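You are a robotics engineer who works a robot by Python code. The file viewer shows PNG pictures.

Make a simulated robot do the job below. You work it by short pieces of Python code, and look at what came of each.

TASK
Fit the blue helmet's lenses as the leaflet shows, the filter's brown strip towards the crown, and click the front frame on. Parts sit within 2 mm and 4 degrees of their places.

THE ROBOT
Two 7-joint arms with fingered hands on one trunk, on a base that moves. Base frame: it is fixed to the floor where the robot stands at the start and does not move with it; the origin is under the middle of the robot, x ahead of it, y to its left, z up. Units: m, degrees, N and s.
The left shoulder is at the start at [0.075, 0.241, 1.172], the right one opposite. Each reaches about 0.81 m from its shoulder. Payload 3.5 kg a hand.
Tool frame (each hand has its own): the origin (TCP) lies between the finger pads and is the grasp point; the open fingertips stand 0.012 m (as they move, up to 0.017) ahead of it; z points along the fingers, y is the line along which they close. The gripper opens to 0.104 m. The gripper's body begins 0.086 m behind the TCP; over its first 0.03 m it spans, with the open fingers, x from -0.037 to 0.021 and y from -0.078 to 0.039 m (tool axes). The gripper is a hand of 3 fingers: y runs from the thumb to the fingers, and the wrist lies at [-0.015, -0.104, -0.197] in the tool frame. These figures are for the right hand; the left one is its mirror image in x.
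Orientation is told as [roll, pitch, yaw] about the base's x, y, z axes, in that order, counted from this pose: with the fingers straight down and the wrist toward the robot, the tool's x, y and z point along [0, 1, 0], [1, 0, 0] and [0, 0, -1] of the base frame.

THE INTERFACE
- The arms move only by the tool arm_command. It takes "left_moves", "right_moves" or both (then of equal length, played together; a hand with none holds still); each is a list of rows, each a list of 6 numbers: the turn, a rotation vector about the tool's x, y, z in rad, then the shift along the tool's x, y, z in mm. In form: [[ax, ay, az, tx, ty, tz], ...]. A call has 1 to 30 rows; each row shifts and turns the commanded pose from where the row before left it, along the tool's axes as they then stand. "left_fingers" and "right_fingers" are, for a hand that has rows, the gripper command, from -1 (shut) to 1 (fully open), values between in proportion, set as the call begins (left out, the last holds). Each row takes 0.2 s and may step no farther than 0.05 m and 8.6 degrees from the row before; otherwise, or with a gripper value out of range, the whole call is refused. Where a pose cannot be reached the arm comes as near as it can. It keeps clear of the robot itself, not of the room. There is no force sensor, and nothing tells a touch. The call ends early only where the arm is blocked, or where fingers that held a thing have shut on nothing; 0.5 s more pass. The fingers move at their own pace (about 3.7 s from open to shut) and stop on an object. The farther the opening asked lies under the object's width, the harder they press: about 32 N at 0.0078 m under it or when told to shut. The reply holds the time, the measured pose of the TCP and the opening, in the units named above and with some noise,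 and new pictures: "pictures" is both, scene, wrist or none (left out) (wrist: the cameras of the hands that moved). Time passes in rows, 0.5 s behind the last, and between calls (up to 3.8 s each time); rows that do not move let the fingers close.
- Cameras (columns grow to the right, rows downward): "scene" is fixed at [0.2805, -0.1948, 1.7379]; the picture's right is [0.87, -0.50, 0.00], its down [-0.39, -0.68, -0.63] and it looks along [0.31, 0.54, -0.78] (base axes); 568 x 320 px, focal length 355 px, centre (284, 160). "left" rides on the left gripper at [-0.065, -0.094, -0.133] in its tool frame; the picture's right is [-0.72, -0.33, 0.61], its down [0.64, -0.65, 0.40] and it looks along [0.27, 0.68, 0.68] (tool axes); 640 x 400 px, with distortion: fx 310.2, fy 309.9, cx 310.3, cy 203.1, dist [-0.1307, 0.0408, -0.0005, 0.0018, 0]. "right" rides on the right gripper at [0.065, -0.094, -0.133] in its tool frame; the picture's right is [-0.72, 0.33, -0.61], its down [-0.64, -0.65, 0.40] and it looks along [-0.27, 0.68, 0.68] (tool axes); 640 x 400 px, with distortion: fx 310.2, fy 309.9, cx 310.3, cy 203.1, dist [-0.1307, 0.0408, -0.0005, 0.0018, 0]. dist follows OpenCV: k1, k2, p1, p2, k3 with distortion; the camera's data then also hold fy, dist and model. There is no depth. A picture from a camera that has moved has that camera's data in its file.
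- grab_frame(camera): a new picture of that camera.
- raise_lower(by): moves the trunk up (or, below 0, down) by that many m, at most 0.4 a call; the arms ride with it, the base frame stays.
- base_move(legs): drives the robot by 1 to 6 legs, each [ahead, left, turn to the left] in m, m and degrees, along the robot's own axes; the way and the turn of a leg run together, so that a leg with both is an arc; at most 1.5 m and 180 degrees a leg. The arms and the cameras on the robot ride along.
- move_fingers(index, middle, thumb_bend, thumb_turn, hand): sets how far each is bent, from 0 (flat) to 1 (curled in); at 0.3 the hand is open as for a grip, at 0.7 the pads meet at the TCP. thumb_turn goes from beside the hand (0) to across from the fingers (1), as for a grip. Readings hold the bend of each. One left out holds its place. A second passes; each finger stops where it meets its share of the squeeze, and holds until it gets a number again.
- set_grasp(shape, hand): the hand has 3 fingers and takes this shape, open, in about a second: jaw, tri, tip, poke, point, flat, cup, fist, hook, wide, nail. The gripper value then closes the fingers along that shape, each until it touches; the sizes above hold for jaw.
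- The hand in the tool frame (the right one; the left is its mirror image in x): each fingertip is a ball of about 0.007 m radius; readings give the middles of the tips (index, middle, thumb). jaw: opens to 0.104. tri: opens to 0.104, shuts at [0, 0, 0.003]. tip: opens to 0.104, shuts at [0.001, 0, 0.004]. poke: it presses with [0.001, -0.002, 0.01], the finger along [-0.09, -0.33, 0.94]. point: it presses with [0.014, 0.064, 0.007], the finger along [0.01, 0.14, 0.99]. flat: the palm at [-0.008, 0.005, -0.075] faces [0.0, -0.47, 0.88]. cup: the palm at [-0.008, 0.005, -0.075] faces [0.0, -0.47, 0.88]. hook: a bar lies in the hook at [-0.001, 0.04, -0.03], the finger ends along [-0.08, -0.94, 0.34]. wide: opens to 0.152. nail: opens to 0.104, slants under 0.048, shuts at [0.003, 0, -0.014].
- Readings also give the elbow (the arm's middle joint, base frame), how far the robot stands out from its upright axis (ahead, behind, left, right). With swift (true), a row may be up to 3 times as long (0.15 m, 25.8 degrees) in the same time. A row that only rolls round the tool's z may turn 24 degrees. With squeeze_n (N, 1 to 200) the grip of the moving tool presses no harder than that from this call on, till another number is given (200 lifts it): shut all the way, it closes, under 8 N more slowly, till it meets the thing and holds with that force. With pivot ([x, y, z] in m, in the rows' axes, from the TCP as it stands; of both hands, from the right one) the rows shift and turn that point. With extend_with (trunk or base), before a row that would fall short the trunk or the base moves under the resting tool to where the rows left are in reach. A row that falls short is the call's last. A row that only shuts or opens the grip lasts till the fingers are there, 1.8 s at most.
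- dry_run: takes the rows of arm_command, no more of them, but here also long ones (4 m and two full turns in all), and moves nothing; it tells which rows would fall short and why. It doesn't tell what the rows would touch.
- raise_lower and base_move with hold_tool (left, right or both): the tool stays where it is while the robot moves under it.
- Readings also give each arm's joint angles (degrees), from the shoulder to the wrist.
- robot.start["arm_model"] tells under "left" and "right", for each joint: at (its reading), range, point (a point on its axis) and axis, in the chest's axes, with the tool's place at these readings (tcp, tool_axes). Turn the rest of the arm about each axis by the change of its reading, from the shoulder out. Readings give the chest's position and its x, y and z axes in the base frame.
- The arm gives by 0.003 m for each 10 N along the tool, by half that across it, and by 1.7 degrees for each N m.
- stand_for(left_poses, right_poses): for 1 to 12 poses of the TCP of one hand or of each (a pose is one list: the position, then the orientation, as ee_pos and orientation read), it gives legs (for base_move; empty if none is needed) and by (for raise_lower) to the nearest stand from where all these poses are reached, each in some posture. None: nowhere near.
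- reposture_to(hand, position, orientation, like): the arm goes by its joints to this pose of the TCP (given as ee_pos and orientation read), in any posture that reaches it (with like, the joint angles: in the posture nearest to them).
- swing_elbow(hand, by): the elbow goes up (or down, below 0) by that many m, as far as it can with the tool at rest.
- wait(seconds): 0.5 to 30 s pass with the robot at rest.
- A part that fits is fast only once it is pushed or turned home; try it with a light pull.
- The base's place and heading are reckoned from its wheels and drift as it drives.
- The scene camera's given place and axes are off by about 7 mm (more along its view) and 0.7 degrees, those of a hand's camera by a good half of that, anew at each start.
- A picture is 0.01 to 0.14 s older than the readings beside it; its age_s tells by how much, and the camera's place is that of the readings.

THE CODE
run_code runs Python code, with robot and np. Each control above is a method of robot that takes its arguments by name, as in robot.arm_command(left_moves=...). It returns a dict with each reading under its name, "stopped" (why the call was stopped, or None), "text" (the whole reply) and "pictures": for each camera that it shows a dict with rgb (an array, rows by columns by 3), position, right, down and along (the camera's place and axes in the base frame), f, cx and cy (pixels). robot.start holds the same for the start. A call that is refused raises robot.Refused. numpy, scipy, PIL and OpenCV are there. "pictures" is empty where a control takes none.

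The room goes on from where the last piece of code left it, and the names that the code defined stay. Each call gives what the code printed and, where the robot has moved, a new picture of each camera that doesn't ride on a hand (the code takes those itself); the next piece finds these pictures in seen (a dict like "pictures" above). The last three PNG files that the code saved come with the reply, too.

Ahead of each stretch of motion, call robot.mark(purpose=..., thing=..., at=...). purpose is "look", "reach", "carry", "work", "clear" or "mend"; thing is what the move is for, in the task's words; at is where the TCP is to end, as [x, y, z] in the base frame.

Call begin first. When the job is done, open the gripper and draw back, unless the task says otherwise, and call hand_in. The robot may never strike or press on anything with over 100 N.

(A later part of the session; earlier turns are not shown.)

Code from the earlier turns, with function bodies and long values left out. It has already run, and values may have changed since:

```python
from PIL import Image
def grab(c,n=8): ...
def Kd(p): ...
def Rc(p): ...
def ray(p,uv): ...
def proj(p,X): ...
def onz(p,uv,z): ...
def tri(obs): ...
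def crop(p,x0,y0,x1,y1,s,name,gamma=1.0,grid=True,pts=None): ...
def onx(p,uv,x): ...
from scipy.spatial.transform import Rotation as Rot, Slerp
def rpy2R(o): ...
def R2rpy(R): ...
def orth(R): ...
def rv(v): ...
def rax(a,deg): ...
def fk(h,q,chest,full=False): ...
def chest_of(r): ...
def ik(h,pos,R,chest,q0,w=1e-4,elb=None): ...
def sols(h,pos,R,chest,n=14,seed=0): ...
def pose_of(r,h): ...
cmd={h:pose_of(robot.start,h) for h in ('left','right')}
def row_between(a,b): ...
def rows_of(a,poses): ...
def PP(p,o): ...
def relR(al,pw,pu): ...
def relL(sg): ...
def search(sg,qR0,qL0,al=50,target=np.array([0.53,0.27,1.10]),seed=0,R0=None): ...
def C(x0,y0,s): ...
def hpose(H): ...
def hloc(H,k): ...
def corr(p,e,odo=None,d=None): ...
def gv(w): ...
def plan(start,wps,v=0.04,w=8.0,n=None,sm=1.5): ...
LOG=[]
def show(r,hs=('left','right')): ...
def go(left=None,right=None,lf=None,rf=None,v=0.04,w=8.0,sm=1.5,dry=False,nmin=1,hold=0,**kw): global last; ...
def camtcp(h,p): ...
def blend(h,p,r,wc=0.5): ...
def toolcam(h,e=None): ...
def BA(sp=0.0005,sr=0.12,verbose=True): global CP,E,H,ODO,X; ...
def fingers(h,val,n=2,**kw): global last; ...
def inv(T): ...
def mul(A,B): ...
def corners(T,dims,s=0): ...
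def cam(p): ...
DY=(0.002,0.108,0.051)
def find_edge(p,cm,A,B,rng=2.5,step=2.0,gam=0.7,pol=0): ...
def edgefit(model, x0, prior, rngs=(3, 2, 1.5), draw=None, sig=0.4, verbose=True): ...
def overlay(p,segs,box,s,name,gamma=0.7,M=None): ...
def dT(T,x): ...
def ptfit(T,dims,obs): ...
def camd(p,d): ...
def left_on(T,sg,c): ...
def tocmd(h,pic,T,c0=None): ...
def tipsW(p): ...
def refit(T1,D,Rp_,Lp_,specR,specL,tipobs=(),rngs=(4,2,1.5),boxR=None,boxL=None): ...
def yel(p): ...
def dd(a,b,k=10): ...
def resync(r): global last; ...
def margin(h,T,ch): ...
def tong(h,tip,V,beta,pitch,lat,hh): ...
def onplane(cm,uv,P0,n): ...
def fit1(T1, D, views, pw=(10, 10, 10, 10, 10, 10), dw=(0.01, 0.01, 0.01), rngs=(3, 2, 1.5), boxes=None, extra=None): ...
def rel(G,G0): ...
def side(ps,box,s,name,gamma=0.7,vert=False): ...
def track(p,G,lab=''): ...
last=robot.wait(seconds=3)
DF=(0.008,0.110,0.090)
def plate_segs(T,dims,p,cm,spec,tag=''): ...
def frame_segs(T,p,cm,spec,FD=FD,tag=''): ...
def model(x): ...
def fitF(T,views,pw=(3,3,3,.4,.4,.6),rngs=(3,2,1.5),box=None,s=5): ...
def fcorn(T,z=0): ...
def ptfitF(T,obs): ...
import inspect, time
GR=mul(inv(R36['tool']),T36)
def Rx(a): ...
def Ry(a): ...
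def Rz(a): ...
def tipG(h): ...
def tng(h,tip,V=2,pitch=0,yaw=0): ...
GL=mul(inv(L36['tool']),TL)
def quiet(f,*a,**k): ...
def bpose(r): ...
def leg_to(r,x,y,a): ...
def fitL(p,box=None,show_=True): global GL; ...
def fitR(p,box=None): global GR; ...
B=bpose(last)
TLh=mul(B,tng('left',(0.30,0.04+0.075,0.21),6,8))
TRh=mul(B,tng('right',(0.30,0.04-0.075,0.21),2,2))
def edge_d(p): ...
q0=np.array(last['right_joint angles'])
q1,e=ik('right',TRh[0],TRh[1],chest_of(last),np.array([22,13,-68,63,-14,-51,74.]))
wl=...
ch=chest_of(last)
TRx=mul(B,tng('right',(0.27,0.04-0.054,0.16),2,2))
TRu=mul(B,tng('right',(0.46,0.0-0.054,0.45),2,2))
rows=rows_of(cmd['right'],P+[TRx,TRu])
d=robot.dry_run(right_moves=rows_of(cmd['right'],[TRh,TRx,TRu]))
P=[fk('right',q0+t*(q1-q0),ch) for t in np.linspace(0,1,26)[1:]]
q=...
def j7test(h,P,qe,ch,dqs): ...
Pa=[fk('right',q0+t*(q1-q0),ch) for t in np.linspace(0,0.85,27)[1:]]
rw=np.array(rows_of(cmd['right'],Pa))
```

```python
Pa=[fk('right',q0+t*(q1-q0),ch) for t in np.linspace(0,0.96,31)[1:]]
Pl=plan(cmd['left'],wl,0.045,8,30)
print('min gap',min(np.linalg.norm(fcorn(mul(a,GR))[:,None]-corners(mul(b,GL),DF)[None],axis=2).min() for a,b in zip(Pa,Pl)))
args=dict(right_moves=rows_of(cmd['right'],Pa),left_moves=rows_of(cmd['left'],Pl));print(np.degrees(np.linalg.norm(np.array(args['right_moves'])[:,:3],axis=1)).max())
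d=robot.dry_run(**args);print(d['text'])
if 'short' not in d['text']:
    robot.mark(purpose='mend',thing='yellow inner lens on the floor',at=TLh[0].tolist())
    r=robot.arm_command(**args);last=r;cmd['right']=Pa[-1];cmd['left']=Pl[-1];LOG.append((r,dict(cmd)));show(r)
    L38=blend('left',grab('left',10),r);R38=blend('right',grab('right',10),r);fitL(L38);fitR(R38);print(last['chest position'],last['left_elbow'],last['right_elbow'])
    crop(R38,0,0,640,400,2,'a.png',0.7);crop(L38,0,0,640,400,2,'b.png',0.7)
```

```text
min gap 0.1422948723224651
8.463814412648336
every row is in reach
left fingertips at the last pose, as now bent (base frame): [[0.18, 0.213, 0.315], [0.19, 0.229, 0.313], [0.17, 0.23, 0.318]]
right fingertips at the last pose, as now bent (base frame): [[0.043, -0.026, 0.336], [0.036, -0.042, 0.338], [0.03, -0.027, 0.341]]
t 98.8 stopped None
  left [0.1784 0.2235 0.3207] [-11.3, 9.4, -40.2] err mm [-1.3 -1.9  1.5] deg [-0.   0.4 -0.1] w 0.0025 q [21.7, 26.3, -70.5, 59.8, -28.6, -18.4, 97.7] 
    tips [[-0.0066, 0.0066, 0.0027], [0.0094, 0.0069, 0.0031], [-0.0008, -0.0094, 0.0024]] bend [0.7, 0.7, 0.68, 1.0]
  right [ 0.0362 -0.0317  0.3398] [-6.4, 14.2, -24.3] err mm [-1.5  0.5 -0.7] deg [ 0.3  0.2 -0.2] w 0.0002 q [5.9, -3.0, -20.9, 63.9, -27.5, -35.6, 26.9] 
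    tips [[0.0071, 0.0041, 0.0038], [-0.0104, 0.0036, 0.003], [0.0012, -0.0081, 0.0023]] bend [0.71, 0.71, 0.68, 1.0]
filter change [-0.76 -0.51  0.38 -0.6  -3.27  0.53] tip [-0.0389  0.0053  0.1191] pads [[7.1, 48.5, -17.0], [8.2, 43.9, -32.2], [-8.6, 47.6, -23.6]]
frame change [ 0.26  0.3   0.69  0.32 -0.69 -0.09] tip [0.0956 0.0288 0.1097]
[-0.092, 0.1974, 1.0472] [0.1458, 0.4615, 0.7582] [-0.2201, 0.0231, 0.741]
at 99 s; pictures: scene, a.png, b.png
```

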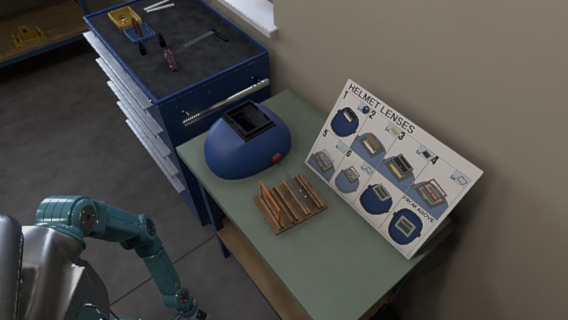

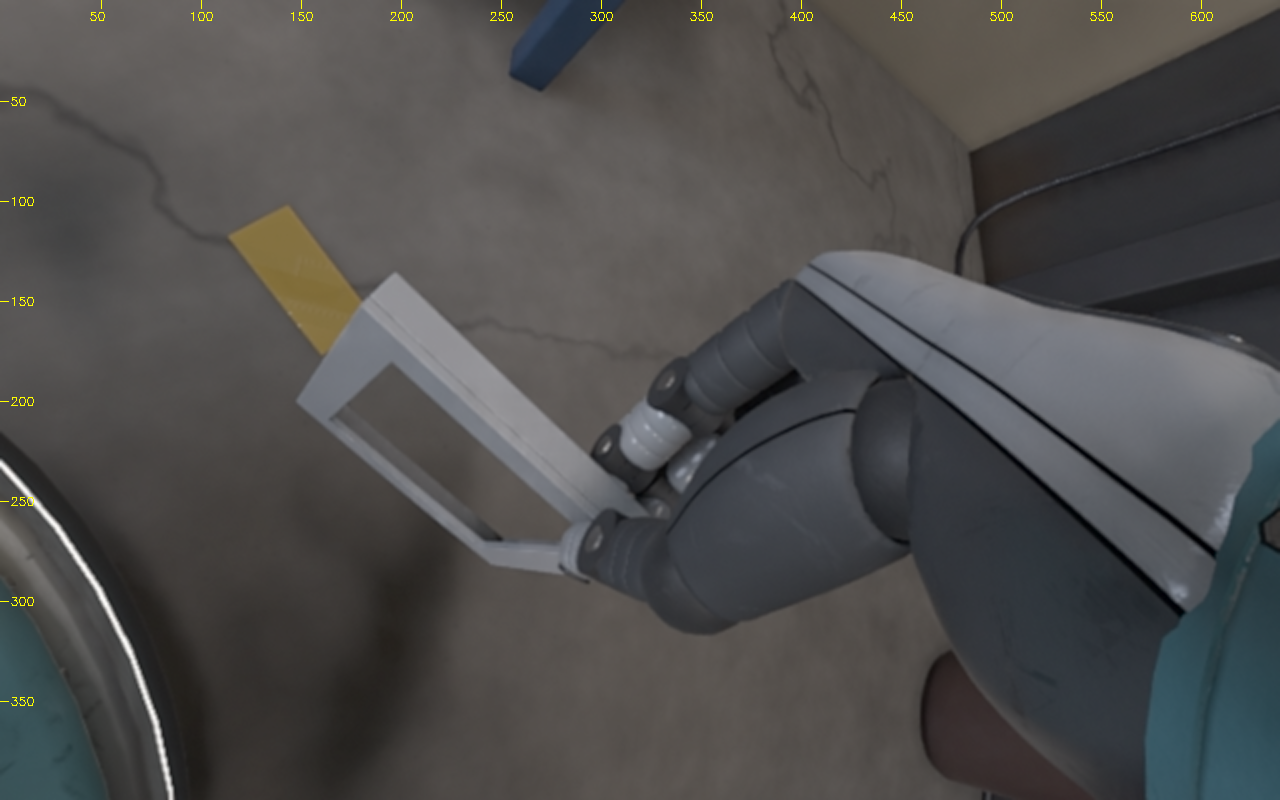

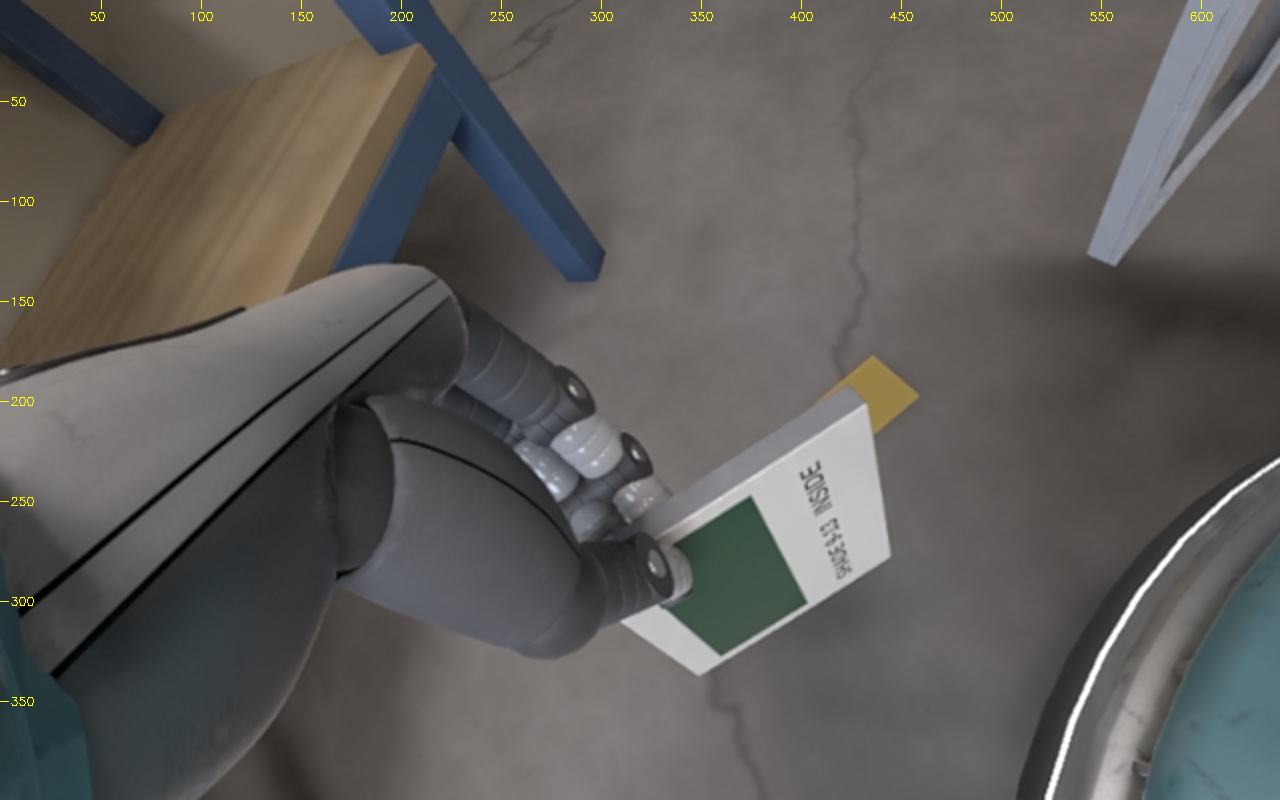

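```python
c=C(0,0,2)
Y=np.array([onz(cam(R38),c(229,236),0.002),onz(cam(R38),c(289,205),0.002),onz(cam(L38),c(873,355),0.002),onz(cam(L38),c(919,396),0.002)]);Yb=(Y-B[0])@B[1];print(Y,Yb,Yb.mean(0))
robot.mark(purpose='mend',thing='yellow inner lens on the floor',at=(TLh[0]-[0,0,0.14]).tolist())
r=robot.raise_lower(by=-0.141);print(r['text'])
L39,R39=resync(r);fitL(L39);fitR(R39)
crop(R39,0,0,640,400,2,'a.png',0.7);crop(L39,0,0,640,400,2,'b.png',0.7)
```

```text
[[ 0.2145  0.1113  0.002 ]
 [ 0.2578  0.0833  0.002 ]
 [ 0.1974 -0.0063  0.002 ]
 [ 0.1547  0.0223  0.002 ]] [[ 0.408   0.0969  0.002 ]
 [ 0.4596  0.0971  0.002 ]
 [ 0.4582 -0.0109  0.002 ]
 [ 0.4068 -0.0104  0.002 ]] [0.4332 0.0432 0.002 ]
time: 101.1
left_ee_pos: [0.1785, 0.222, 0.1794]
left_orientation: [-11.1, 9.1, -40.3]
left_grip_width: 0.0025
left_shape: jaw
left_bend: [0.7, 0.7, 0.68, 1.0]
left_fingertips: [[-0.0066, 0.0066, 0.0027], [0.0094, 0.0069, 0.0031], [-0.0008, -0.0094, 0.0024]]
left_joint angles: [8.8, 17.7, -32.9, 66.9, -12.6, -12.3, 46.6]
left_elbow: [0.0878, 0.46, 0.614]
right_ee_pos: [0.0376, -0.0317, 0.2032]
right_orientation: [-6.6, 13.8, -24.1]
right_grip_width: 0.0002
right_shape: jaw
right_bend: [0.71, 0.71, 0.68, 1.0]
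right_fingertips: [[0.0071, 0.0041, 0.0038], [-0.0104, 0.0036, 0.003], [0.0012, -0.0081, 0.0023]]
right_joint angles: [9.2, 3.6, -30.5, 72.7, -32.6, -38.2, 40.2]
right_elbow: [-0.2203, -0.0116, 0.6016]
trunk travel left (down, up): [0.0, 0.754]
robot x, y, heading: [-0.1802, 0.2541, -33.2]
stands out: [0.402, 0.24, 0.39, 0.313]
chest position: [-0.0371, 0.1614, 0.9067]
chest axes: [[0.7379, -0.481, -0.4733], [0.5461, 0.8377, 0.0], [0.3966, -0.2585, 0.8809]]
filter change [ 0.14 -0.01 -0.01  0.06  0.27 -0.09] tip [-0.0388  0.0055  0.1192] pads [[6.9, 48.5, -17.0], [8.2, 43.9, -32.2], [-8.7, 47.5, -23.7]]
frame change [-0.07 -0.46  0.09 -0.08  0.02  0.09] tip [0.0954 0.0287 0.1093]
at 101 s; pictures: scene, a.png, b.png
```

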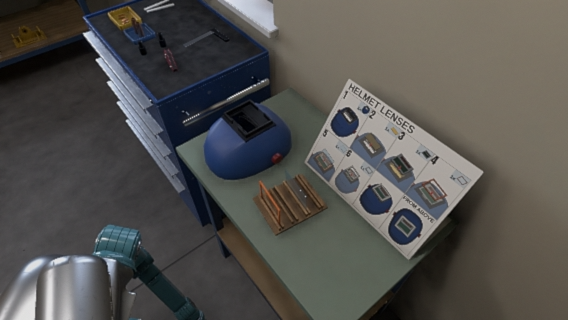

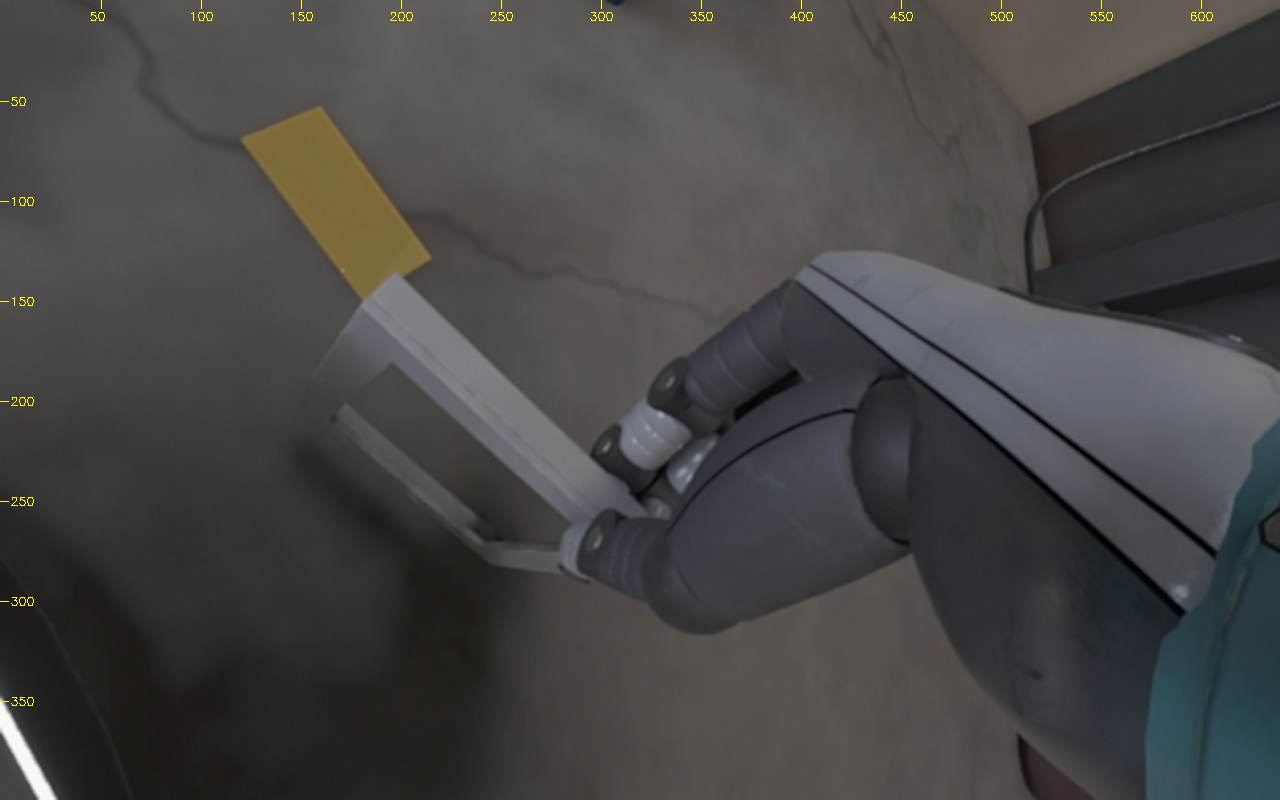

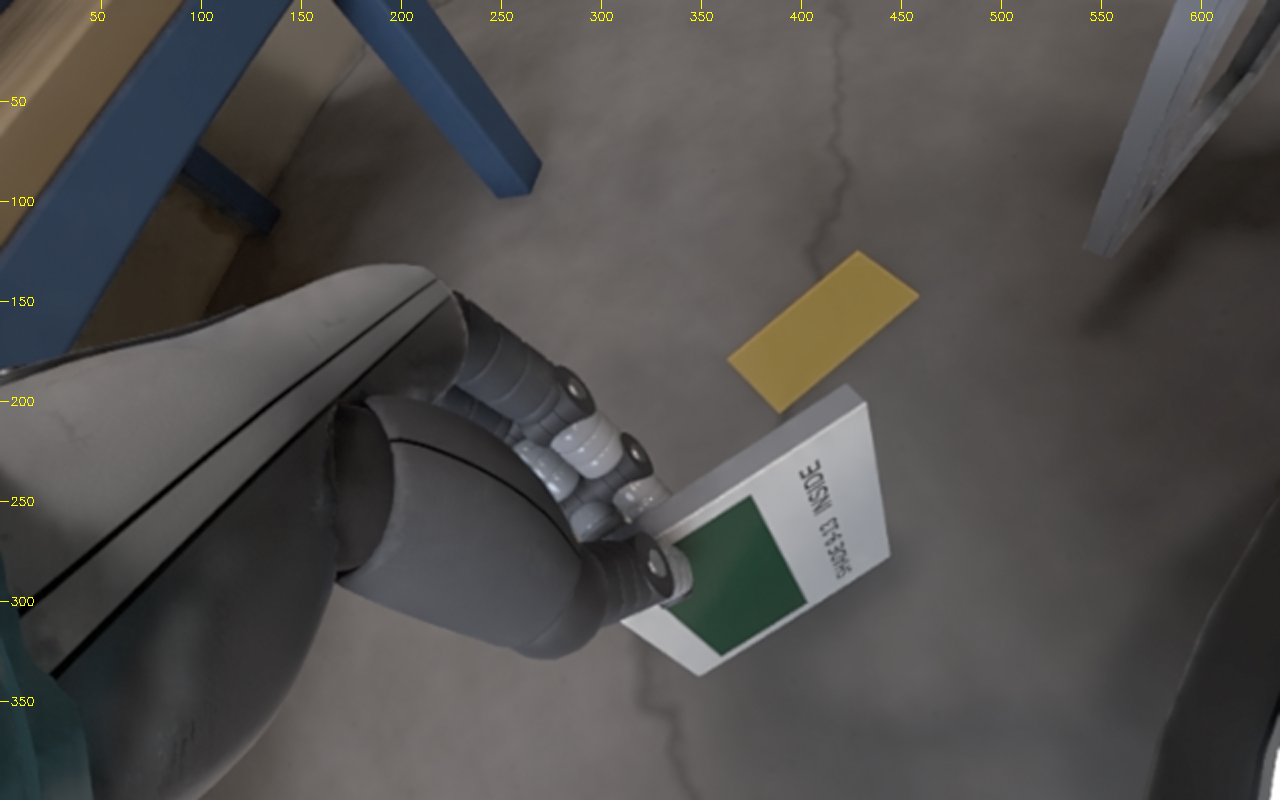

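```python
B=bpose(last);ch=chest_of(last)
c=C(0,0,2)
for a,b in (((241,139),(780,413)),((321,106),(727,359)),((432,258),(858,250))):
    X_,e=tri([(cam(R39),c(*a)),(cam(L39),c(*b))]);print((X_-B[0])@B[1],e)
import re
def dryp(**w):
    t=robot.dry_run(**{h+'_moves':rows_of(cmd[h],x) for h,x in w.items()})['text']
    return ' | '.join(l[:150] for l in t.split('\n') if 'fingertips' not in l)
for xp in (0.265,0.275):
  for yc in (0.03,0.05):
    for V,p in ((4,10),(6,10),(8,10),(8,6)):
        o=[]
        for z in (0,-0.003,-0.006):
            Tl=mul(B,tng('left',(xp,yc+0.054,z),V,p));Tr=mul(B,tng('right',(xp,yc-0.054,z),1,2))
            o.append(dryp(left=[Tl],right=[Tr])[:105].replace('hand would fall short: row 1 (row 1:','').replace('every row is in reach','ok'))
        print(xp,yc,V,p,'margins',round(margin('left',Tl,ch)*1e3+6,1),round(margin('right',Tr,ch)*1e3+6,1),o)
```

```text
[0.4044 0.0955 0.0056] [array([-0.5,  0.4]), array([-0.4, -0.4])]
[0.4559 0.0959 0.0055] [array([-0.4,  0.4]), array([-0.4, -0.4])]
[ 0.4562 -0.0111  0.0057] [array([-0.4,  0.3]), array([-0.4, -0.3])]
0.265 0.03 4 10 margins -3.3 9.2 ['left  the arm is stretched; short by 0.008 m and 0.0 degrees; no clea', "left  the arm would meet the robot's body; short by 0.011 m and 1.0 d", "left  the arm would meet the robot's body; short by 0.014 m and 1.0 d"]
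0.265 0.03 6 10 margins -0.1 9.2 ["left  the arm would meet the robot's body; short by 0.007 m and 0.0 d", "left  the arm would meet the robot's body; short by 0.011 m and 1.0 d", "left  the arm would meet the robot's body; short by 0.014 m and 1.0 d"]
0.265 0.03 8 10 margins 2.6 9.2 ["left  the arm would meet the robot's body; short by 0.007 m and 0.0 d", "left  the arm would meet the robot's body; short by 0.01 m and 1.0 de", "left  the arm would meet the robot's body; short by 0.014 m and 1.0 d"]
0.265 0.03 8 6 margins 0.0 9.2 ["left  the arm would meet the robot's body; short by 0.013 m and 1.0 d", "left  the arm would meet the robot's body; short by 0.015 m and 1.0 d", "left  the arm would meet the robot's body; short by 0.018 m and 1.0 d"]
0.265 0.05 4 10 margins -2.5 4.1 ["right  the arm would meet the robot's body; short by 0.011 m and 1.0 ", 'left  the arm is stretched; short by 0.006 m and 0.0 degrees; no clea', 'left  the arm is stretched; short by 0.009 m and 0.0 degrees; no clea']
0.265 0.05 6 10 margins 1.1 4.1 ["left  the arm would meet the robot's body; short by 0.004 m and 0.0 d", "left  the arm would meet the robot's body; short by 0.007 m and 0.0 d", 'left  the arm is stretched; short by 0.01 m and 0.0 degrees; no clear']
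0.265 0.05 8 10 margins 4.2 4.1 ["left  the arm would meet the robot's body; short by 0.005 m and 0.0 d", "left  the arm would meet the robot's body; short by 0.008 m and 0.0 d", "left  the arm would meet the robot's body; short by 0.012 m and 1.0 d"]
0.265 0.05 8 6 margins 1.6 4.1 ["left  the arm would meet the robot's body; short by 0.01 m and 1.0 de", "left  the arm would meet the robot's body; short by 0.014 m and 1.0 d", "left  the arm would meet the robot's body; short by 0.017 m and 1.0 d"]
0.275 0.03 4 10 margins -4.0 8.4 ['left  the arm is stretched; short by 0.004 m and 0.0 degrees; no clea', 'left  the arm is stretched; short by 0.007 m and 0.0 degrees; no clea', 'left  the arm is stretched; short by 0.01 m and 0.0 degrees; no clear']
0.275 0.03 6 10 margins -0.8 8.4 ["left  the arm would meet the robot's body; short by 0.005 m and 0.0 d", 'left  the arm is stretched; short by 0.007 m and 0.0 degrees; no clea', 'left  the arm is stretched; short by 0.01 m and 0.0 degrees; no clear']
0.275 0.03 8 10 margins 1.9 8.4 ["left  the arm would meet the robot's body; short by 0.006 m and 0.0 d", "left  the arm would meet the robot's body; short by 0.008 m and 0.0 d", "left  the arm would meet the robot's body; short by 0.012 m and 1.0 d"]
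0.275 0.03 8 6 margins -0.3 8.4 ["left  the arm would meet the robot's body; short by 0.01 m and 1.0 de", "left  the arm would meet the robot's body; short by 0.014 m and 1.0 d", "left  the arm would meet the robot's body; short by 0.017 m and 1.0 d"]
0.275 0.05 4 10 margins -3.2 3.4 ["right  the arm would meet the robot's body; short by 0.006 m and 1.0 ", 'left  the arm is stretched; short by 0.006 m and 0.0 degrees; no clea', 'left  the arm is stretched; short by 0.009 m and 0.0 degrees; no clea']
0.275 0.05 6 10 margins 0.4 3.4 ["right  the arm would meet the robot's body; short by 0.006 m and 1.0 ", "right  the arm would meet the robot's body; short by 0.009 m and 1.0 ", 'left  the arm is stretched; short by 0.006 m and 0.0 degrees; no clea']
0.275 0.05 8 10 margins 3.5 3.4 ["right  the arm would meet the robot's body; short by 0.006 m and 1.0 ", "left  the arm would meet the robot's body; short by 0.003 m and 0.0 d", 'left  the arm is stretched; short by 0.006 m and 0.0 degrees; no clea']
0.275 0.05 8 6 margins 1.3 3.4 ["left  the arm would meet the robot's body; short by 0.01 m and 1.0 de", "left  the arm would meet the robot's body; short by 0.013 m and 1.0 d", "left  the arm would meet the robot's body; short by 0.016 m and 1.0 d"]
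at 101 s; pictures: scene
```

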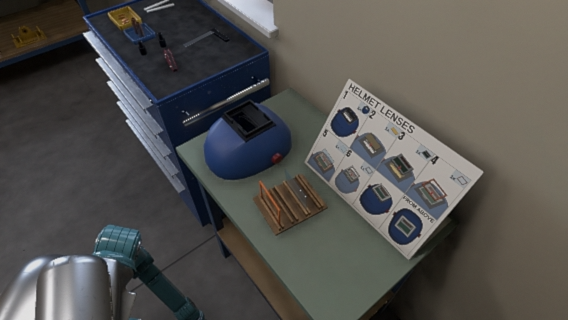

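```python
def low(h,x,y,V,p,yaw=0,z=-0.004):
    Ts=[mul(B,tng(h,(x,y,zz),V,p,yaw)) for zz in (0.03,z)]
    t=robot.dry_run(**{h+'_moves':rows_of(cmd[h],Ts)})['text']
    m=re.search(r'short by ([\d.]+) m',t)
    mg=(margin(h,Ts[1],ch)-z)*1e3
    return f"{mg:+.0f}:"+('ok' if not m else ('B' if 'body' in t else 'S' if 'stretched' in t else 'J')+str(round(float(m.group(1))*1e3)))
t0=time.time()
for y in (0.09,0.11,0.13):
  for x in (0.275,0.29,0.305):
    print('L',x,y,[low('left',x,y,9,p,yw) for yw in (0,-12) for p in (7,10,13)])
for y in (-0.02,0.0,0.02):
  for x in (0.275,0.29,0.305):
    print('R',x,y,[low('right',x,y,1,p,yw) for yw in (0,-12) for p in (0,3,6)])
print(time.time()-t0)
```

```text
L 0.275 0.09 ['+2:B13', '+4:B9', '+4:ok', '+2:B13', '+2:S6', '+1:ok']
L 0.29 0.09 ['+1:S11', '+2:ok', '+2:ok', '+0:S7', '+0:S4', '-1:S4']
L 0.305 0.09 ['-0:S3', '+0:ok', '-0:S6', '-2:S6', '-2:S6', '-4:S7']
L 0.275 0.11 ['+4:B11', '+5:B3', '+5:ok', '+3:B10', '+3:ok', '+3:ok']
L 0.29 0.11 ['+3:B6', '+4:ok', '+3:ok', '+1:ok', '+1:ok', '+0:S4']
L 0.305 0.11 ['+1:ok', '+2:ok', '+1:ok', '-1:S4', '-1:S4', '-2:S6']
L 0.275 0.13 ['+5:B8', '+6:ok', '+6:ok', '+3:ok', '+4:ok', '+3:ok']
L 0.29 0.13 ['+4:ok', '+5:ok', '+4:ok', '+2:ok', '+2:ok', '+1:ok']
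L 0.305 0.13 ['+2:ok', '+3:ok', '+2:ok', '-0:S4', '-0:S4', '-2:S5']
R 0.275 -0.02 ['+7:B14', '+7:B6', '+7:B4', '+5:B10', '+7:B24', '+7:B4']
R 0.29 -0.02 ['+6:B9', '+6:B6', '+5:ok', '+4:B24', '+5:B6', '+6:ok']
R 0.305 -0.02 ['+4:B9', '+4:ok', '+2:ok', '+3:B9', '+4:ok', '+4:ok']
R 0.275 0.0 ['+2:B29', '+2:B8', '+1:B4', '-1:B9', '+1:B29', '+2:B6']
R 0.29 0.0 ['+0:S9', '+1:S6', '-1:S5', '-2:B30', '-0:S9', '+0:S4']
R 0.305 0.0 ['-1:S9', '-1:S4', '-3:S6', '-3:B17', '-2:S9', '-2:S6']
R 0.275 0.02 ['-4:B9', '-4:S10', '-4:B19', '-7:B27', '-5:B19', '-4:B21']
R 0.29 0.02 ['-5:B23', '-5:B22', '-6:B16', '-8:B21', '-6:B19', '-6:S10']
R 0.305 0.02 ['-7:B19', '-7:B17', '-9:B15', '-9:B19', '-8:S11', '-8:B23']
48.80624294281006
at 101 s; pictures: scene
```

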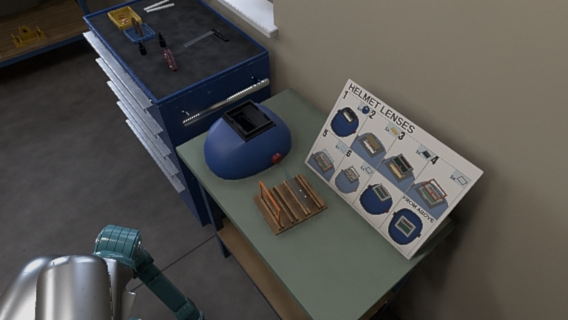

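```python
robot.mark(purpose='mend',thing='yellow inner lens on the floor',at=(cmd['left'][0]+B[1]@np.array([0.14,0.004,0])).tolist())
r=robot.base_move(legs=[[0.140,0.004,0]]);print(r['stopped'],r['robot x, y, heading'])
L40,R40=resync(r);show(r);fitL(L40);fitR(R40);B=bpose(r);ch=chest_of(r)
crop(R40,0,0,640,400,2,'a.png',0.7);crop(L40,0,0,640,400,2,'b.png',0.7)
```

```text
None [-0.0631, 0.1863, -33.3]
t 102.5 stopped None
  left [0.2947 0.1545 0.1795] [-11.2, 9.1, -40.3] err mm [ 0.7 -1.1 -0.2] deg [-0.  0.  0.] w 0.0019 q [8.9, 17.6, -32.9, 66.8, -12.7, -12.2, 46.7] 
    tips [[-0.0066, 0.0066, 0.0027], [0.0099, 0.006, 0.0031], [-0.0015, -0.0108, 0.003]] bend [0.7, 0.71, 0.68, 1.0]
  right [ 0.1523 -0.1004  0.2015] [-6.6, 13.8, -24.1] err mm [-0.7  0.1  1. ] deg [0. 0. 0.] w 0.0002 q [9.2, 3.5, -30.5, 72.4, -32.7, -38.1, 40.3] 
    tips [[0.0071, 0.0041, 0.0038], [-0.0104, 0.0036, 0.003], [0.0012, -0.0081, 0.0023]] bend [0.71, 0.71, 0.68, 1.0]
filter change [ 1.43  0.19  0.21  0.61  5.82 -0.72] tip [-0.0379  0.0108  0.1191] pads [[6.6, 48.2, -17.1], [8.7, 43.3, -32.7], [-9.7, 46.6, -24.7]]
frame change [-0.05 -0.12  0.01 -0.04 -0.01  0.08] tip [0.0952 0.0287 0.1093]
at 103 s; pictures: scene, a.png, b.png
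```

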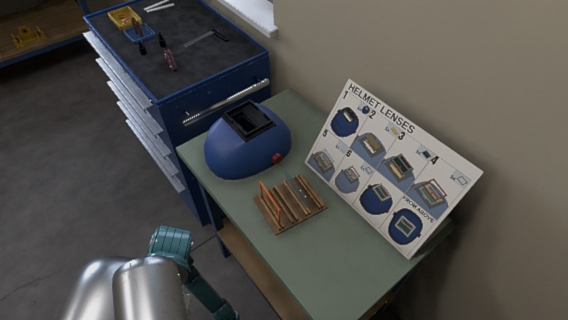

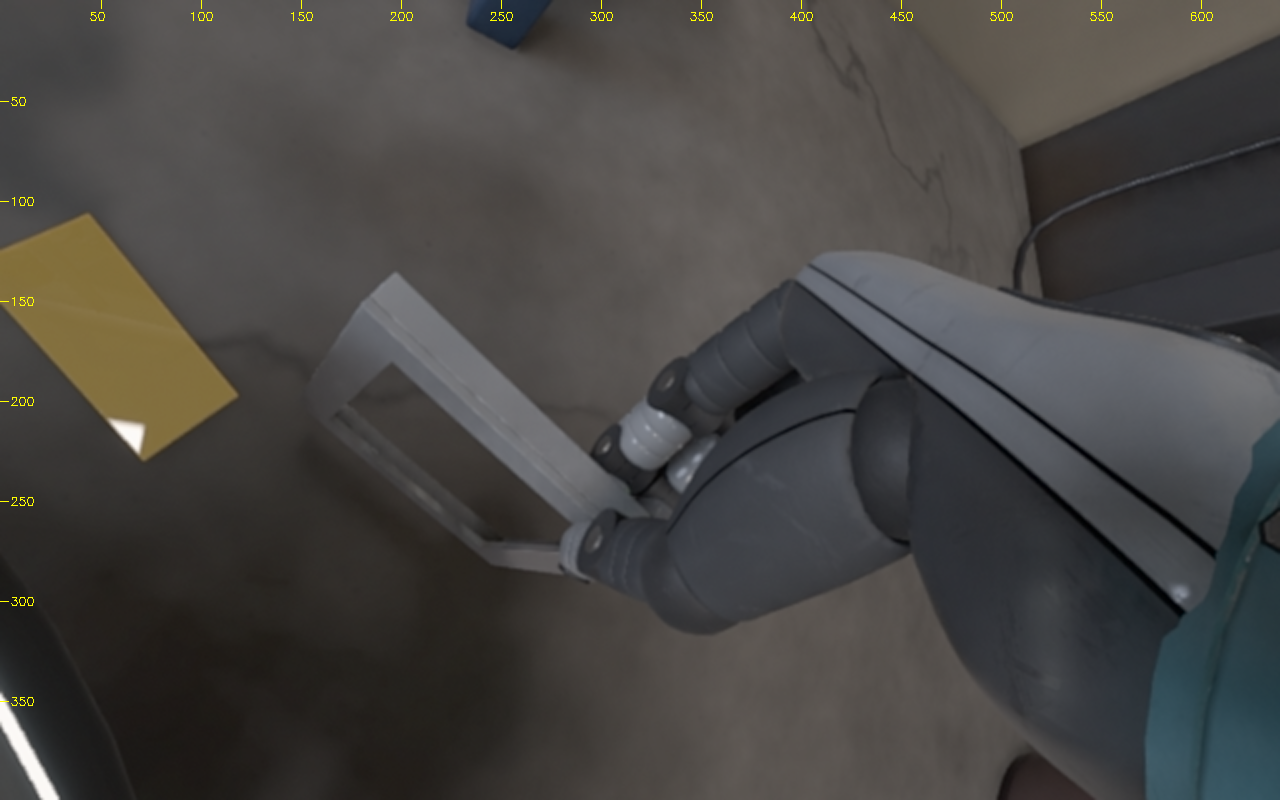

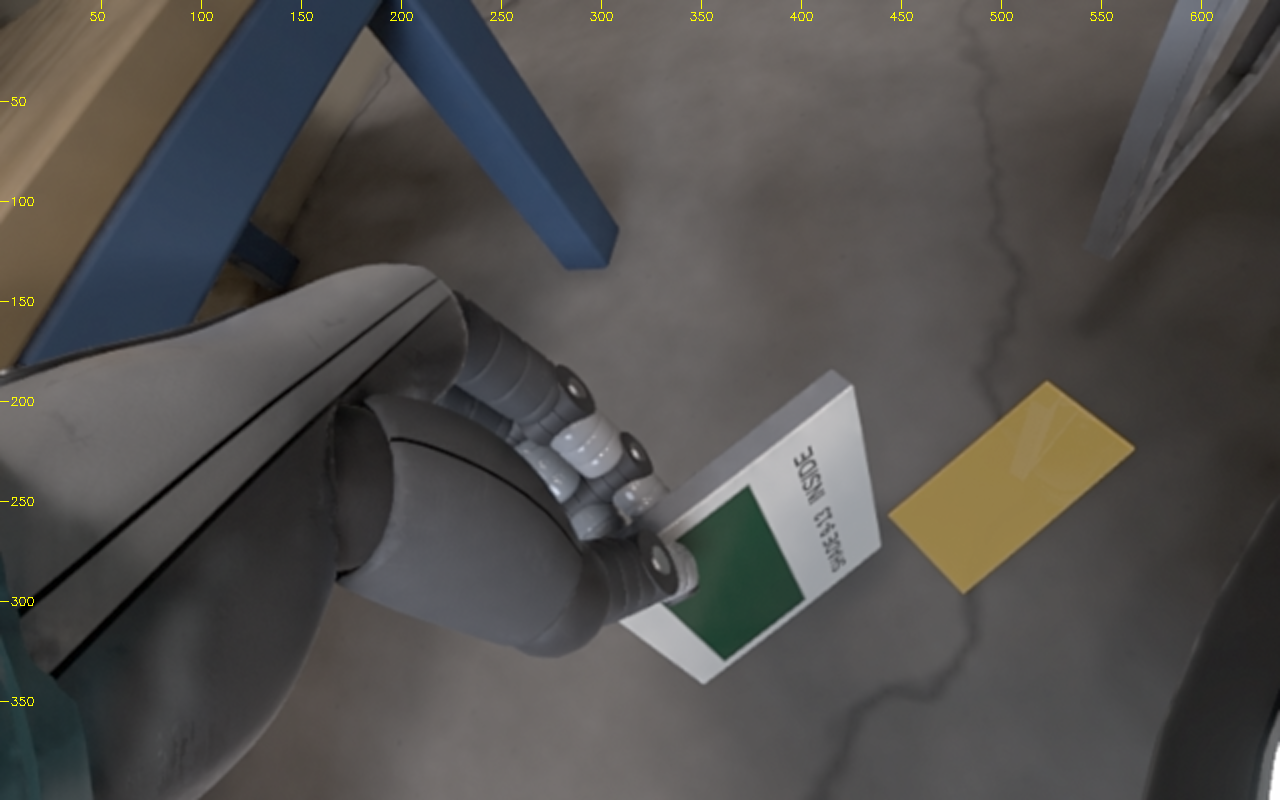

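```python
c=C(0,0,2)
# lens on floor: n down, w left, u ahead  (n x w = u)
Ry0=B[1]@np.array([[0,0,-1],[0,1,0],[1,0,0]],float).T
TY=(B[0]+B[1]@np.array([0.29,0.038,0.003]),Ry0)
TY=ptfit(TY,DY,[(L40,0,c(888,515),-1),(L40,1,c(1047,380),-1),(L40,2,c(1135,448),-1),(L40,3,c(963,594),-1),(R40,0,c(89,213),-1),(R40,1,c(238,395),-1),(R40,2,c(143,461),-1)])
def inB(T): X=mul(inv(B),T);return X[0].round(4),Rot.from_matrix(X[1]@(B[1].T@Ry0).T).as_euler('xyz',degrees=True).round(1)
print(inB(TY))
def tipB(p): X=mul(inv(B),mul(p['tool'],tipG(p['hand'])));return X[0].round(4),Rot.from_matrix(X[1]).as_euler('xyz',degrees=True).round(1)
print(tipB(L40),tipB(R40))
yc=inB(TY)[0]
Tl=mul(B,tng('left',(yc[0],yc[1]+0.059,0.015),6,10));Tr=mul(B,tng('right',(yc[0],yc[1]-0.059,0.015),1,5))
print(margin('left',Tl,ch),margin('right',Tr,ch),R2rpy(Tl[1]),R2rpy(Tr[1]))
robot.mark(purpose='mend',thing='yellow inner lens on the floor',at=Tl[0].tolist())
r=go(left=[Tl],right=[Tr],v=0.012,w=3)
L41=blend('left',grab('left',14),r);R41=blend('right',grab('right',14),r);fitL(L41);fitR(R41);print(tipB(L41),tipB(R41))
crop(R41,0,0,640,400,2,'a.png',0.7);crop(L41,0,0,640,400,2,'b.png',0.7)
```

```text
pt [ 1.3 -1.8  5.2 -0.2 -1.3 -0.7] [-0.  -0.2 -0.1 -0.2 -0.2 -0.1 -0.2 -0.3 -0.5  0.3 -0.1  0.2 -0.2 -0. ]
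(array([0.2952, 0.0362, 0.0017]), array([-0.7, -1.3,  0.3]))
(array([0.3013, 0.1115, 0.0698]), array([6.3, 8. , 2.7])) (array([ 0.3303, -0.0393,  0.0777]), array([-1.8, -1.8,  9.8]))
0.011450055168445994 0.01968271999095539 [-11.8495  11.0285 -43.068 ] [ -5.8435  20.5663 -33.6901]
8 rows t 105.3 stopped None
  left [0.285  0.1398 0.1223] [-11.6, 11.2, -42.8] err mm [-0.4 -1.9 -1.6] deg [ 0.3 -0.   0.2] w 0.002 q [21.9, 6.3, -31.5, 33.5, -15.8, 3.1, 43.7] 
    tips [[-0.0059, 0.0077, 0.0033], [0.009, 0.0055, 0.0032], [-0.0019, -0.0099, 0.0029]] bend [0.7, 0.71, 0.68, 1.0]
  right [ 0.1294 -0.0688  0.1371] [-5.7, 20.7, -33.6] err mm [-2.7  0.5  0.6] deg [0.2 0.  0. ] w 0.0002 q [20.1, -3.6, -33.5, 41.8, -40.5, -31.8, 63.7] 
    tips [[0.0071, 0.0041, 0.0038], [-0.0104, 0.0036, 0.003], [0.0012, -0.0081, 0.0023]] bend [0.71, 0.71, 0.68, 1.0]
filter change [-1.22  0.64  2.45 -1.83 -0.92 -1.87] tip [-0.043   0.0078  0.1184] pads [[7.2, 47.7, -18.4], [7.3, 44.1, -33.1], [-9.6, 46.7, -25.1]]
frame change [-0.22 -0.19  0.02 -0.02 -0.08 -0.4 ] tip [0.0954 0.0285 0.1087]
(array([0.2919, 0.0904, 0.0164]), array([ 4.2, 12. , -0.6])) (array([ 0.2939, -0.0226,  0.0158]), array([-0.5,  5. ,  0.1]))
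at 105 s; pictures: scene, a.png, b.png
```

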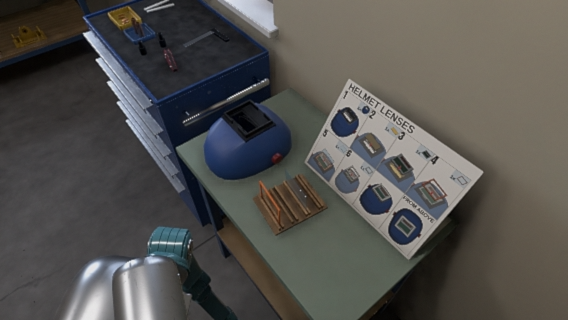

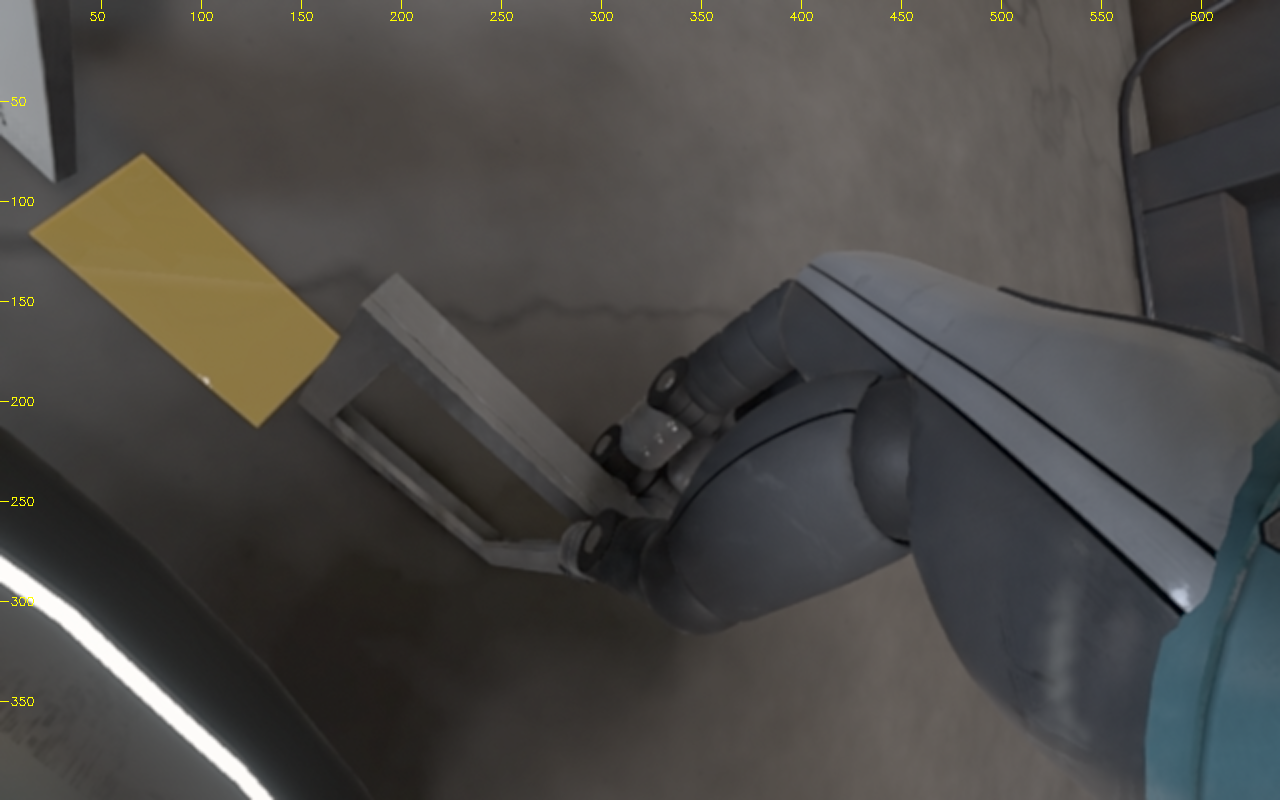

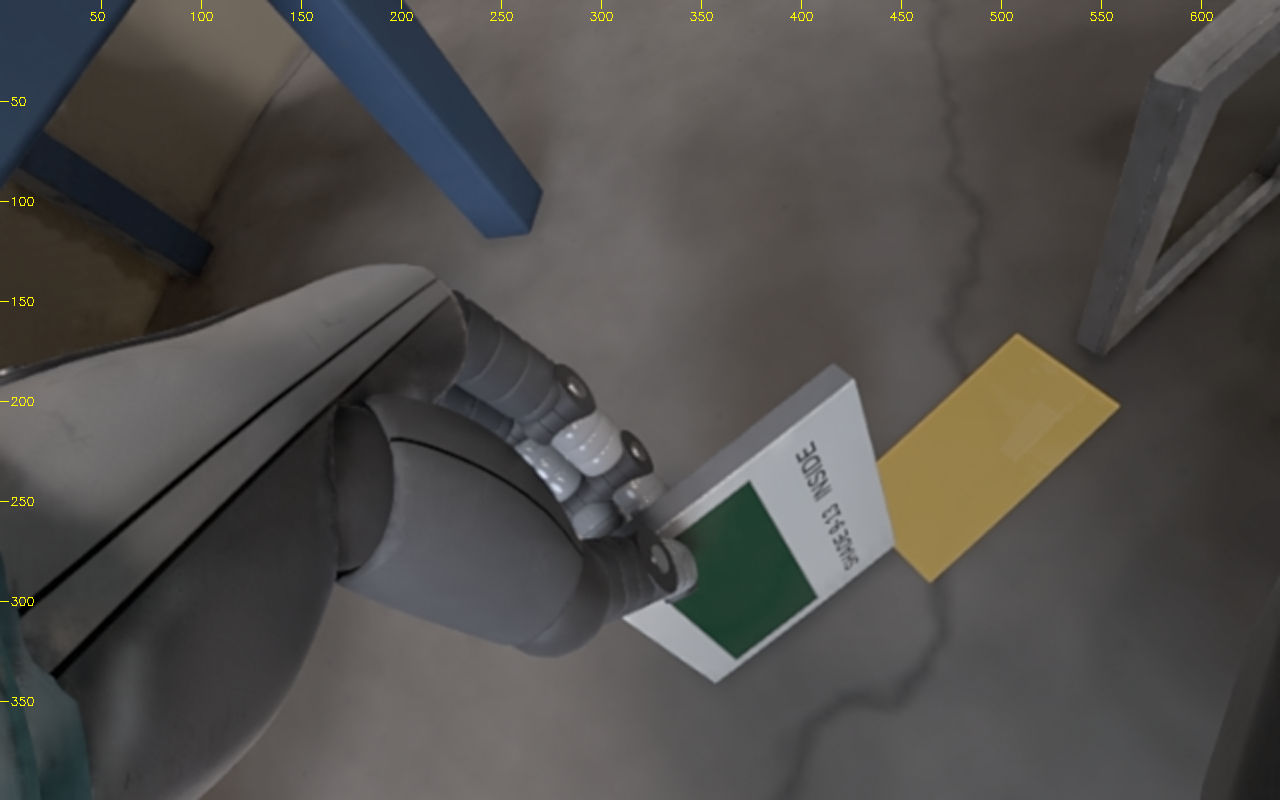

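```python
A=[];
for i in range(10):
    g=robot.grab_frame(camera='left');A.append(g['pictures']['left']['rgb'].astype(float));print(g.get('time'),g['pictures']['left'].get('age_s'),g.get('left_fingertips'))
s=np.std(A,0).mean(2);Image.fromarray(np.clip(s*20,0,255).astype(np.uint8)).resize((1280,800)).save('a.png')
for r_,c_ in LOG: print(r_['time'],r_['left_grip_width'],r_['left_fingertips'],'|',r_['right_grip_width'],r_['right_fingertips'])
```

```text
None 0.015 None
None 0.015 None
None 0.015 None
None 0.015 None
None 0.015 None
None 0.015 None
None 0.015 None
None 0.015 None
None 0.015 None
None 0.015 None
4.5 0.0682 [[-0.0057, 0.0421, 0.0036], [0.0104, 0.0418, 0.0038], [0.0001, -0.0434, 0.0034]] | 0.0224 [[0.0063, 0.0185, 0.0044], [-0.0107, 0.0178, 0.0037], [0.0002, -0.0189, 0.003]]
5.8 0.0682 [[-0.0057, 0.0421, 0.0036], [0.0104, 0.0418, 0.0038], [0.0001, -0.0434, 0.0034]] | 0.0224 [[0.0063, 0.0185, 0.0044], [-0.0107, 0.0178, 0.0037], [0.0002, -0.0189, 0.003]]
7.4 0.0682 [[-0.0057, 0.0421, 0.0036], [0.0104, 0.0418, 0.0038], [0.0001, -0.0434, 0.0034]] | 0.0 [[0.0067, 0.0049, 0.0039], [-0.0108, 0.0064, 0.003], [0.0003, -0.0085, 0.0024]]
11.2 0.0682 [[-0.0057, 0.0421, 0.0036], [0.0104, 0.0418, 0.0038], [0.0001, -0.0434, 0.0034]] | 0.0 [[0.0072, 0.0041, 0.004], [-0.0111, 0.0059, 0.0042], [0.0003, -0.0085, 0.0024]]
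12.7 0.0682 [[-0.0057, 0.0421, 0.0036], [0.0104, 0.0418, 0.0038], [0.0001, -0.0434, 0.0034]] | 0.0 [[0.0072, 0.0041, 0.004], [-0.0111, 0.0059, 0.0042], [0.0005, -0.008, 0.0033]]
14.7 0.0447 [[-0.0062, 0.0295, 0.0036], [0.011, 0.0294, 0.0035], [0.0002, -0.033, 0.0022]] | 0.0 [[0.0072, 0.0041, 0.004], [-0.0111, 0.0059, 0.0042], [0.0005, -0.008, 0.0033]]
16.3 0.0304 [[-0.006, 0.018, 0.0039], [0.0115, 0.0211, 0.0029], [-0.0013, -0.0188, 0.0015]] | 0.0183 [[0.0058, 0.0154, 0.004], [-0.0106, 0.0165, 0.004], [0.0002, -0.018, 0.0032]]
21.1 0.0707 [[-0.0068, 0.042, 0.0036], [0.011, 0.0423, 0.0039], [0.0, -0.0431, 0.003]] | 0.0183 [[0.0059, 0.0168, 0.0042], [-0.0106, 0.0165, 0.004], [0.0002, -0.018, 0.0032]]
24.0 0.0707 [[-0.0068, 0.042, 0.0036], [0.011, 0.0423, 0.0039], [0.0, -0.0431, 0.003]] | 0.0183 [[0.0059, 0.0168, 0.0042], [-0.0106, 0.0165, 0.004], [0.0002, -0.018, 0.0032]]
28.0 0.0707 [[-0.0068, 0.042, 0.0036], [0.011, 0.0423, 0.0039], [0.0, -0.0431, 0.003]] | 0.0183 [[0.0059, 0.0168, 0.0042], [-0.0106, 0.0165, 0.004], [0.0002, -0.018, 0.0032]]
44.6 0.0707 [[-0.0068, 0.042, 0.0036], [0.011, 0.0423, 0.0039], [0.0, -0.0431, 0.003]] | 0.0183 [[0.0059, 0.0168, 0.0042], [-0.0106, 0.0165, 0.004], [0.0002, -0.018, 0.0032]]
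49.0 0.0253 [[-0.0066, 0.0197, 0.0039], [0.012, 0.02, 0.0043], [0.0002, -0.0213, 0.0028]] | 0.0183 [[0.0059, 0.0168, 0.0042], [-0.0106, 0.0165, 0.004], [0.0002, -0.018, 0.0032]]
50.3 0.0253 [[-0.0066, 0.0197, 0.0039], [0.012, 0.02, 0.0043], [0.0002, -0.0213, 0.0028]] | 0.0183 [[0.0059, 0.0168, 0.0042], [-0.0106, 0.0165, 0.004], [0.0002, -0.018, 0.0032]]
51.7 0.0253 [[-0.0066, 0.0197, 0.0039], [0.012, 0.02, 0.0043], [0.0002, -0.0213, 0.0028]] | 0.0039 [[0.0026, 0.0089, 0.0045], [-0.0107, 0.0089, 0.0037], [-0.0003, -0.0091, 0.0037]]
53.0 0.0253 [[-0.0066, 0.0197, 0.0039], [0.012, 0.02, 0.0043], [0.0002, -0.0213, 0.0028]] | 0.0035 [[0.0026, 0.0089, 0.0045], [-0.0107, 0.0089, 0.0037], [-0.0003, -0.0091, 0.0037]]
55.6 0.0253 [[-0.0066, 0.0197, 0.0039], [0.012, 0.02, 0.0043], [0.0002, -0.0213, 0.0028]] | 0.0028 [[0.0069, 0.0079, 0.0039], [-0.0116, 0.0092, 0.0041], [0.0002, -0.009, 0.0033]]
56.4 0.0253 [[-0.0066, 0.0197, 0.0039], [0.012, 0.02, 0.0043], [0.0002, -0.0213, 0.0028]] | 0.0028 [[0.0081, 0.0076, 0.0043], [-0.0107, 0.0087, 0.0043], [0.0002, -0.009, 0.0033]]
57.6 0.0253 [[-0.0066, 0.0197, 0.0039], [0.012, 0.02, 0.0043], [0.0002, -0.0213, 0.0028]] | 0.0028 [[0.0067, 0.0078, 0.0038], [-0.0107, 0.0087, 0.0043], [-0.0001, -0.0086, 0.0021]]
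63.1 0.0253 [[-0.0066, 0.0197, 0.0039], [0.012, 0.02, 0.0043], [0.0002, -0.0213, 0.0028]] | 0.0025 [[0.0057, 0.0077, 0.0044], [-0.0119, 0.0089, 0.0035], [-0.0001, -0.0086, 0.0021]]
64.7 0.0253 [[-0.0066, 0.0197, 0.0039], [0.012, 0.02, 0.0043], [0.0002, -0.0213, 0.0028]] | 0.0025 [[0.0057, 0.0077, 0.0044], [-0.0119, 0.0089, 0.0035], [-0.0001, -0.0086, 0.0021]]
66.9 0.0021 [[-0.0052, 0.0082, 0.0024], [0.0116, 0.0076, 0.0048], [0.0, -0.0087, 0.0037]] | 0.0025 [[0.0057, 0.0077, 0.0044], [-0.0119, 0.0089, 0.0035], [-0.0001, -0.0086, 0.0021]]
68.2 0.0021 [[-0.0052, 0.0082, 0.0024], [0.0116, 0.0076, 0.0048], [0.0, -0.0087, 0.0037]] | 0.0051 [[0.0055, 0.0094, 0.0043], [-0.0116, 0.0098, 0.0041], [-0.0013, -0.0117, 0.003]]
69.2 0.0029 [[-0.0061, 0.0083, 0.0035], [0.008, 0.0072, 0.0041], [0.0001, -0.0101, 0.0022]] | 0.0028 [[0.0055, 0.0094, 0.0043], [-0.0112, 0.0101, 0.0037], [0.0001, -0.0116, 0.0041]]
70.8 0.0023 [[-0.0059, 0.0083, 0.0029], [0.01, 0.0068, 0.0027], [0.0001, -0.0101, 0.0022]] | 0.0183 [[0.0063, 0.0186, 0.0034], [-0.0103, 0.0173, 0.0044], [-0.0011, -0.0188, 0.0036]]
74.3 0.0023 [[-0.0059, 0.0083, 0.0029], [0.01, 0.0068, 0.0027], [0.0001, -0.0101, 0.0022]] | 0.0612 [[0.0063, 0.0375, 0.0039], [-0.011, 0.037, 0.0033], [0.0001, -0.0391, 0.0042]]
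77.0 0.0024 [[-0.0059, 0.0083, 0.0029], [0.01, 0.0068, 0.0027], [0.0001, -0.0101, 0.0022]] | 0.0612 [[0.0063, 0.0375, 0.0039], [-0.011, 0.037, 0.0033], [0.0001, -0.0391, 0.0042]]
83.7 0.0018 [[-0.0064, 0.0085, 0.0038], [0.0119, 0.0073, 0.0026], [-0.0015, -0.0094, 0.0022]] | 0.0297 [[0.006, 0.0217, 0.0041], [-0.0113, 0.0222, 0.0043], [-0.0011, -0.023, 0.0032]]
85.4 0.0017 [[-0.0061, 0.008, 0.0042], [0.0108, 0.0069, 0.0029], [0.0002, -0.01, 0.0029]] | 0.0297 [[0.006, 0.0217, 0.0041], [-0.0113, 0.0222, 0.0043], [-0.0011, -0.023, 0.0032]]
87.9 0.0012 [[-0.0076, 0.0064, 0.0038], [0.0119, 0.0071, 0.0034], [0.0002, -0.01, 0.0029]] | 0.0011 [[0.0071, 0.0041, 0.0038], [-0.0078, 0.0044, 0.0033], [0.0012, -0.0081, 0.0023]]
89.3 0.0018 [[-0.0063, 0.0085, 0.005], [0.0086, 0.006, 0.0029], [-0.0006, -0.0101, 0.0028]] | 0.0001 [[0.0071, 0.0041, 0.0038], [-0.01, 0.004, 0.0029], [0.0012, -0.0081, 0.0023]]
98.8 0.0025 [[-0.0066, 0.0066, 0.0027], [0.0094, 0.0069, 0.0031], [-0.0008, -0.0094, 0.0024]] | 0.0002 [[0.0071, 0.0041, 0.0038], [-0.0104, 0.0036, 0.003], [0.0012, -0.0081, 0.0023]]
105.3 0.002 [[-0.0059, 0.0077, 0.0033], [0.009, 0.0055, 0.0032], [-0.0019, -0.0099, 0.0029]] | 0.0002 [[0.0071, 0.0041, 0.0038], [-0.0104, 0.0036, 0.003], [0.0012, -0.0081, 0.0023]]
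at 105 s; pictures: a.png
```

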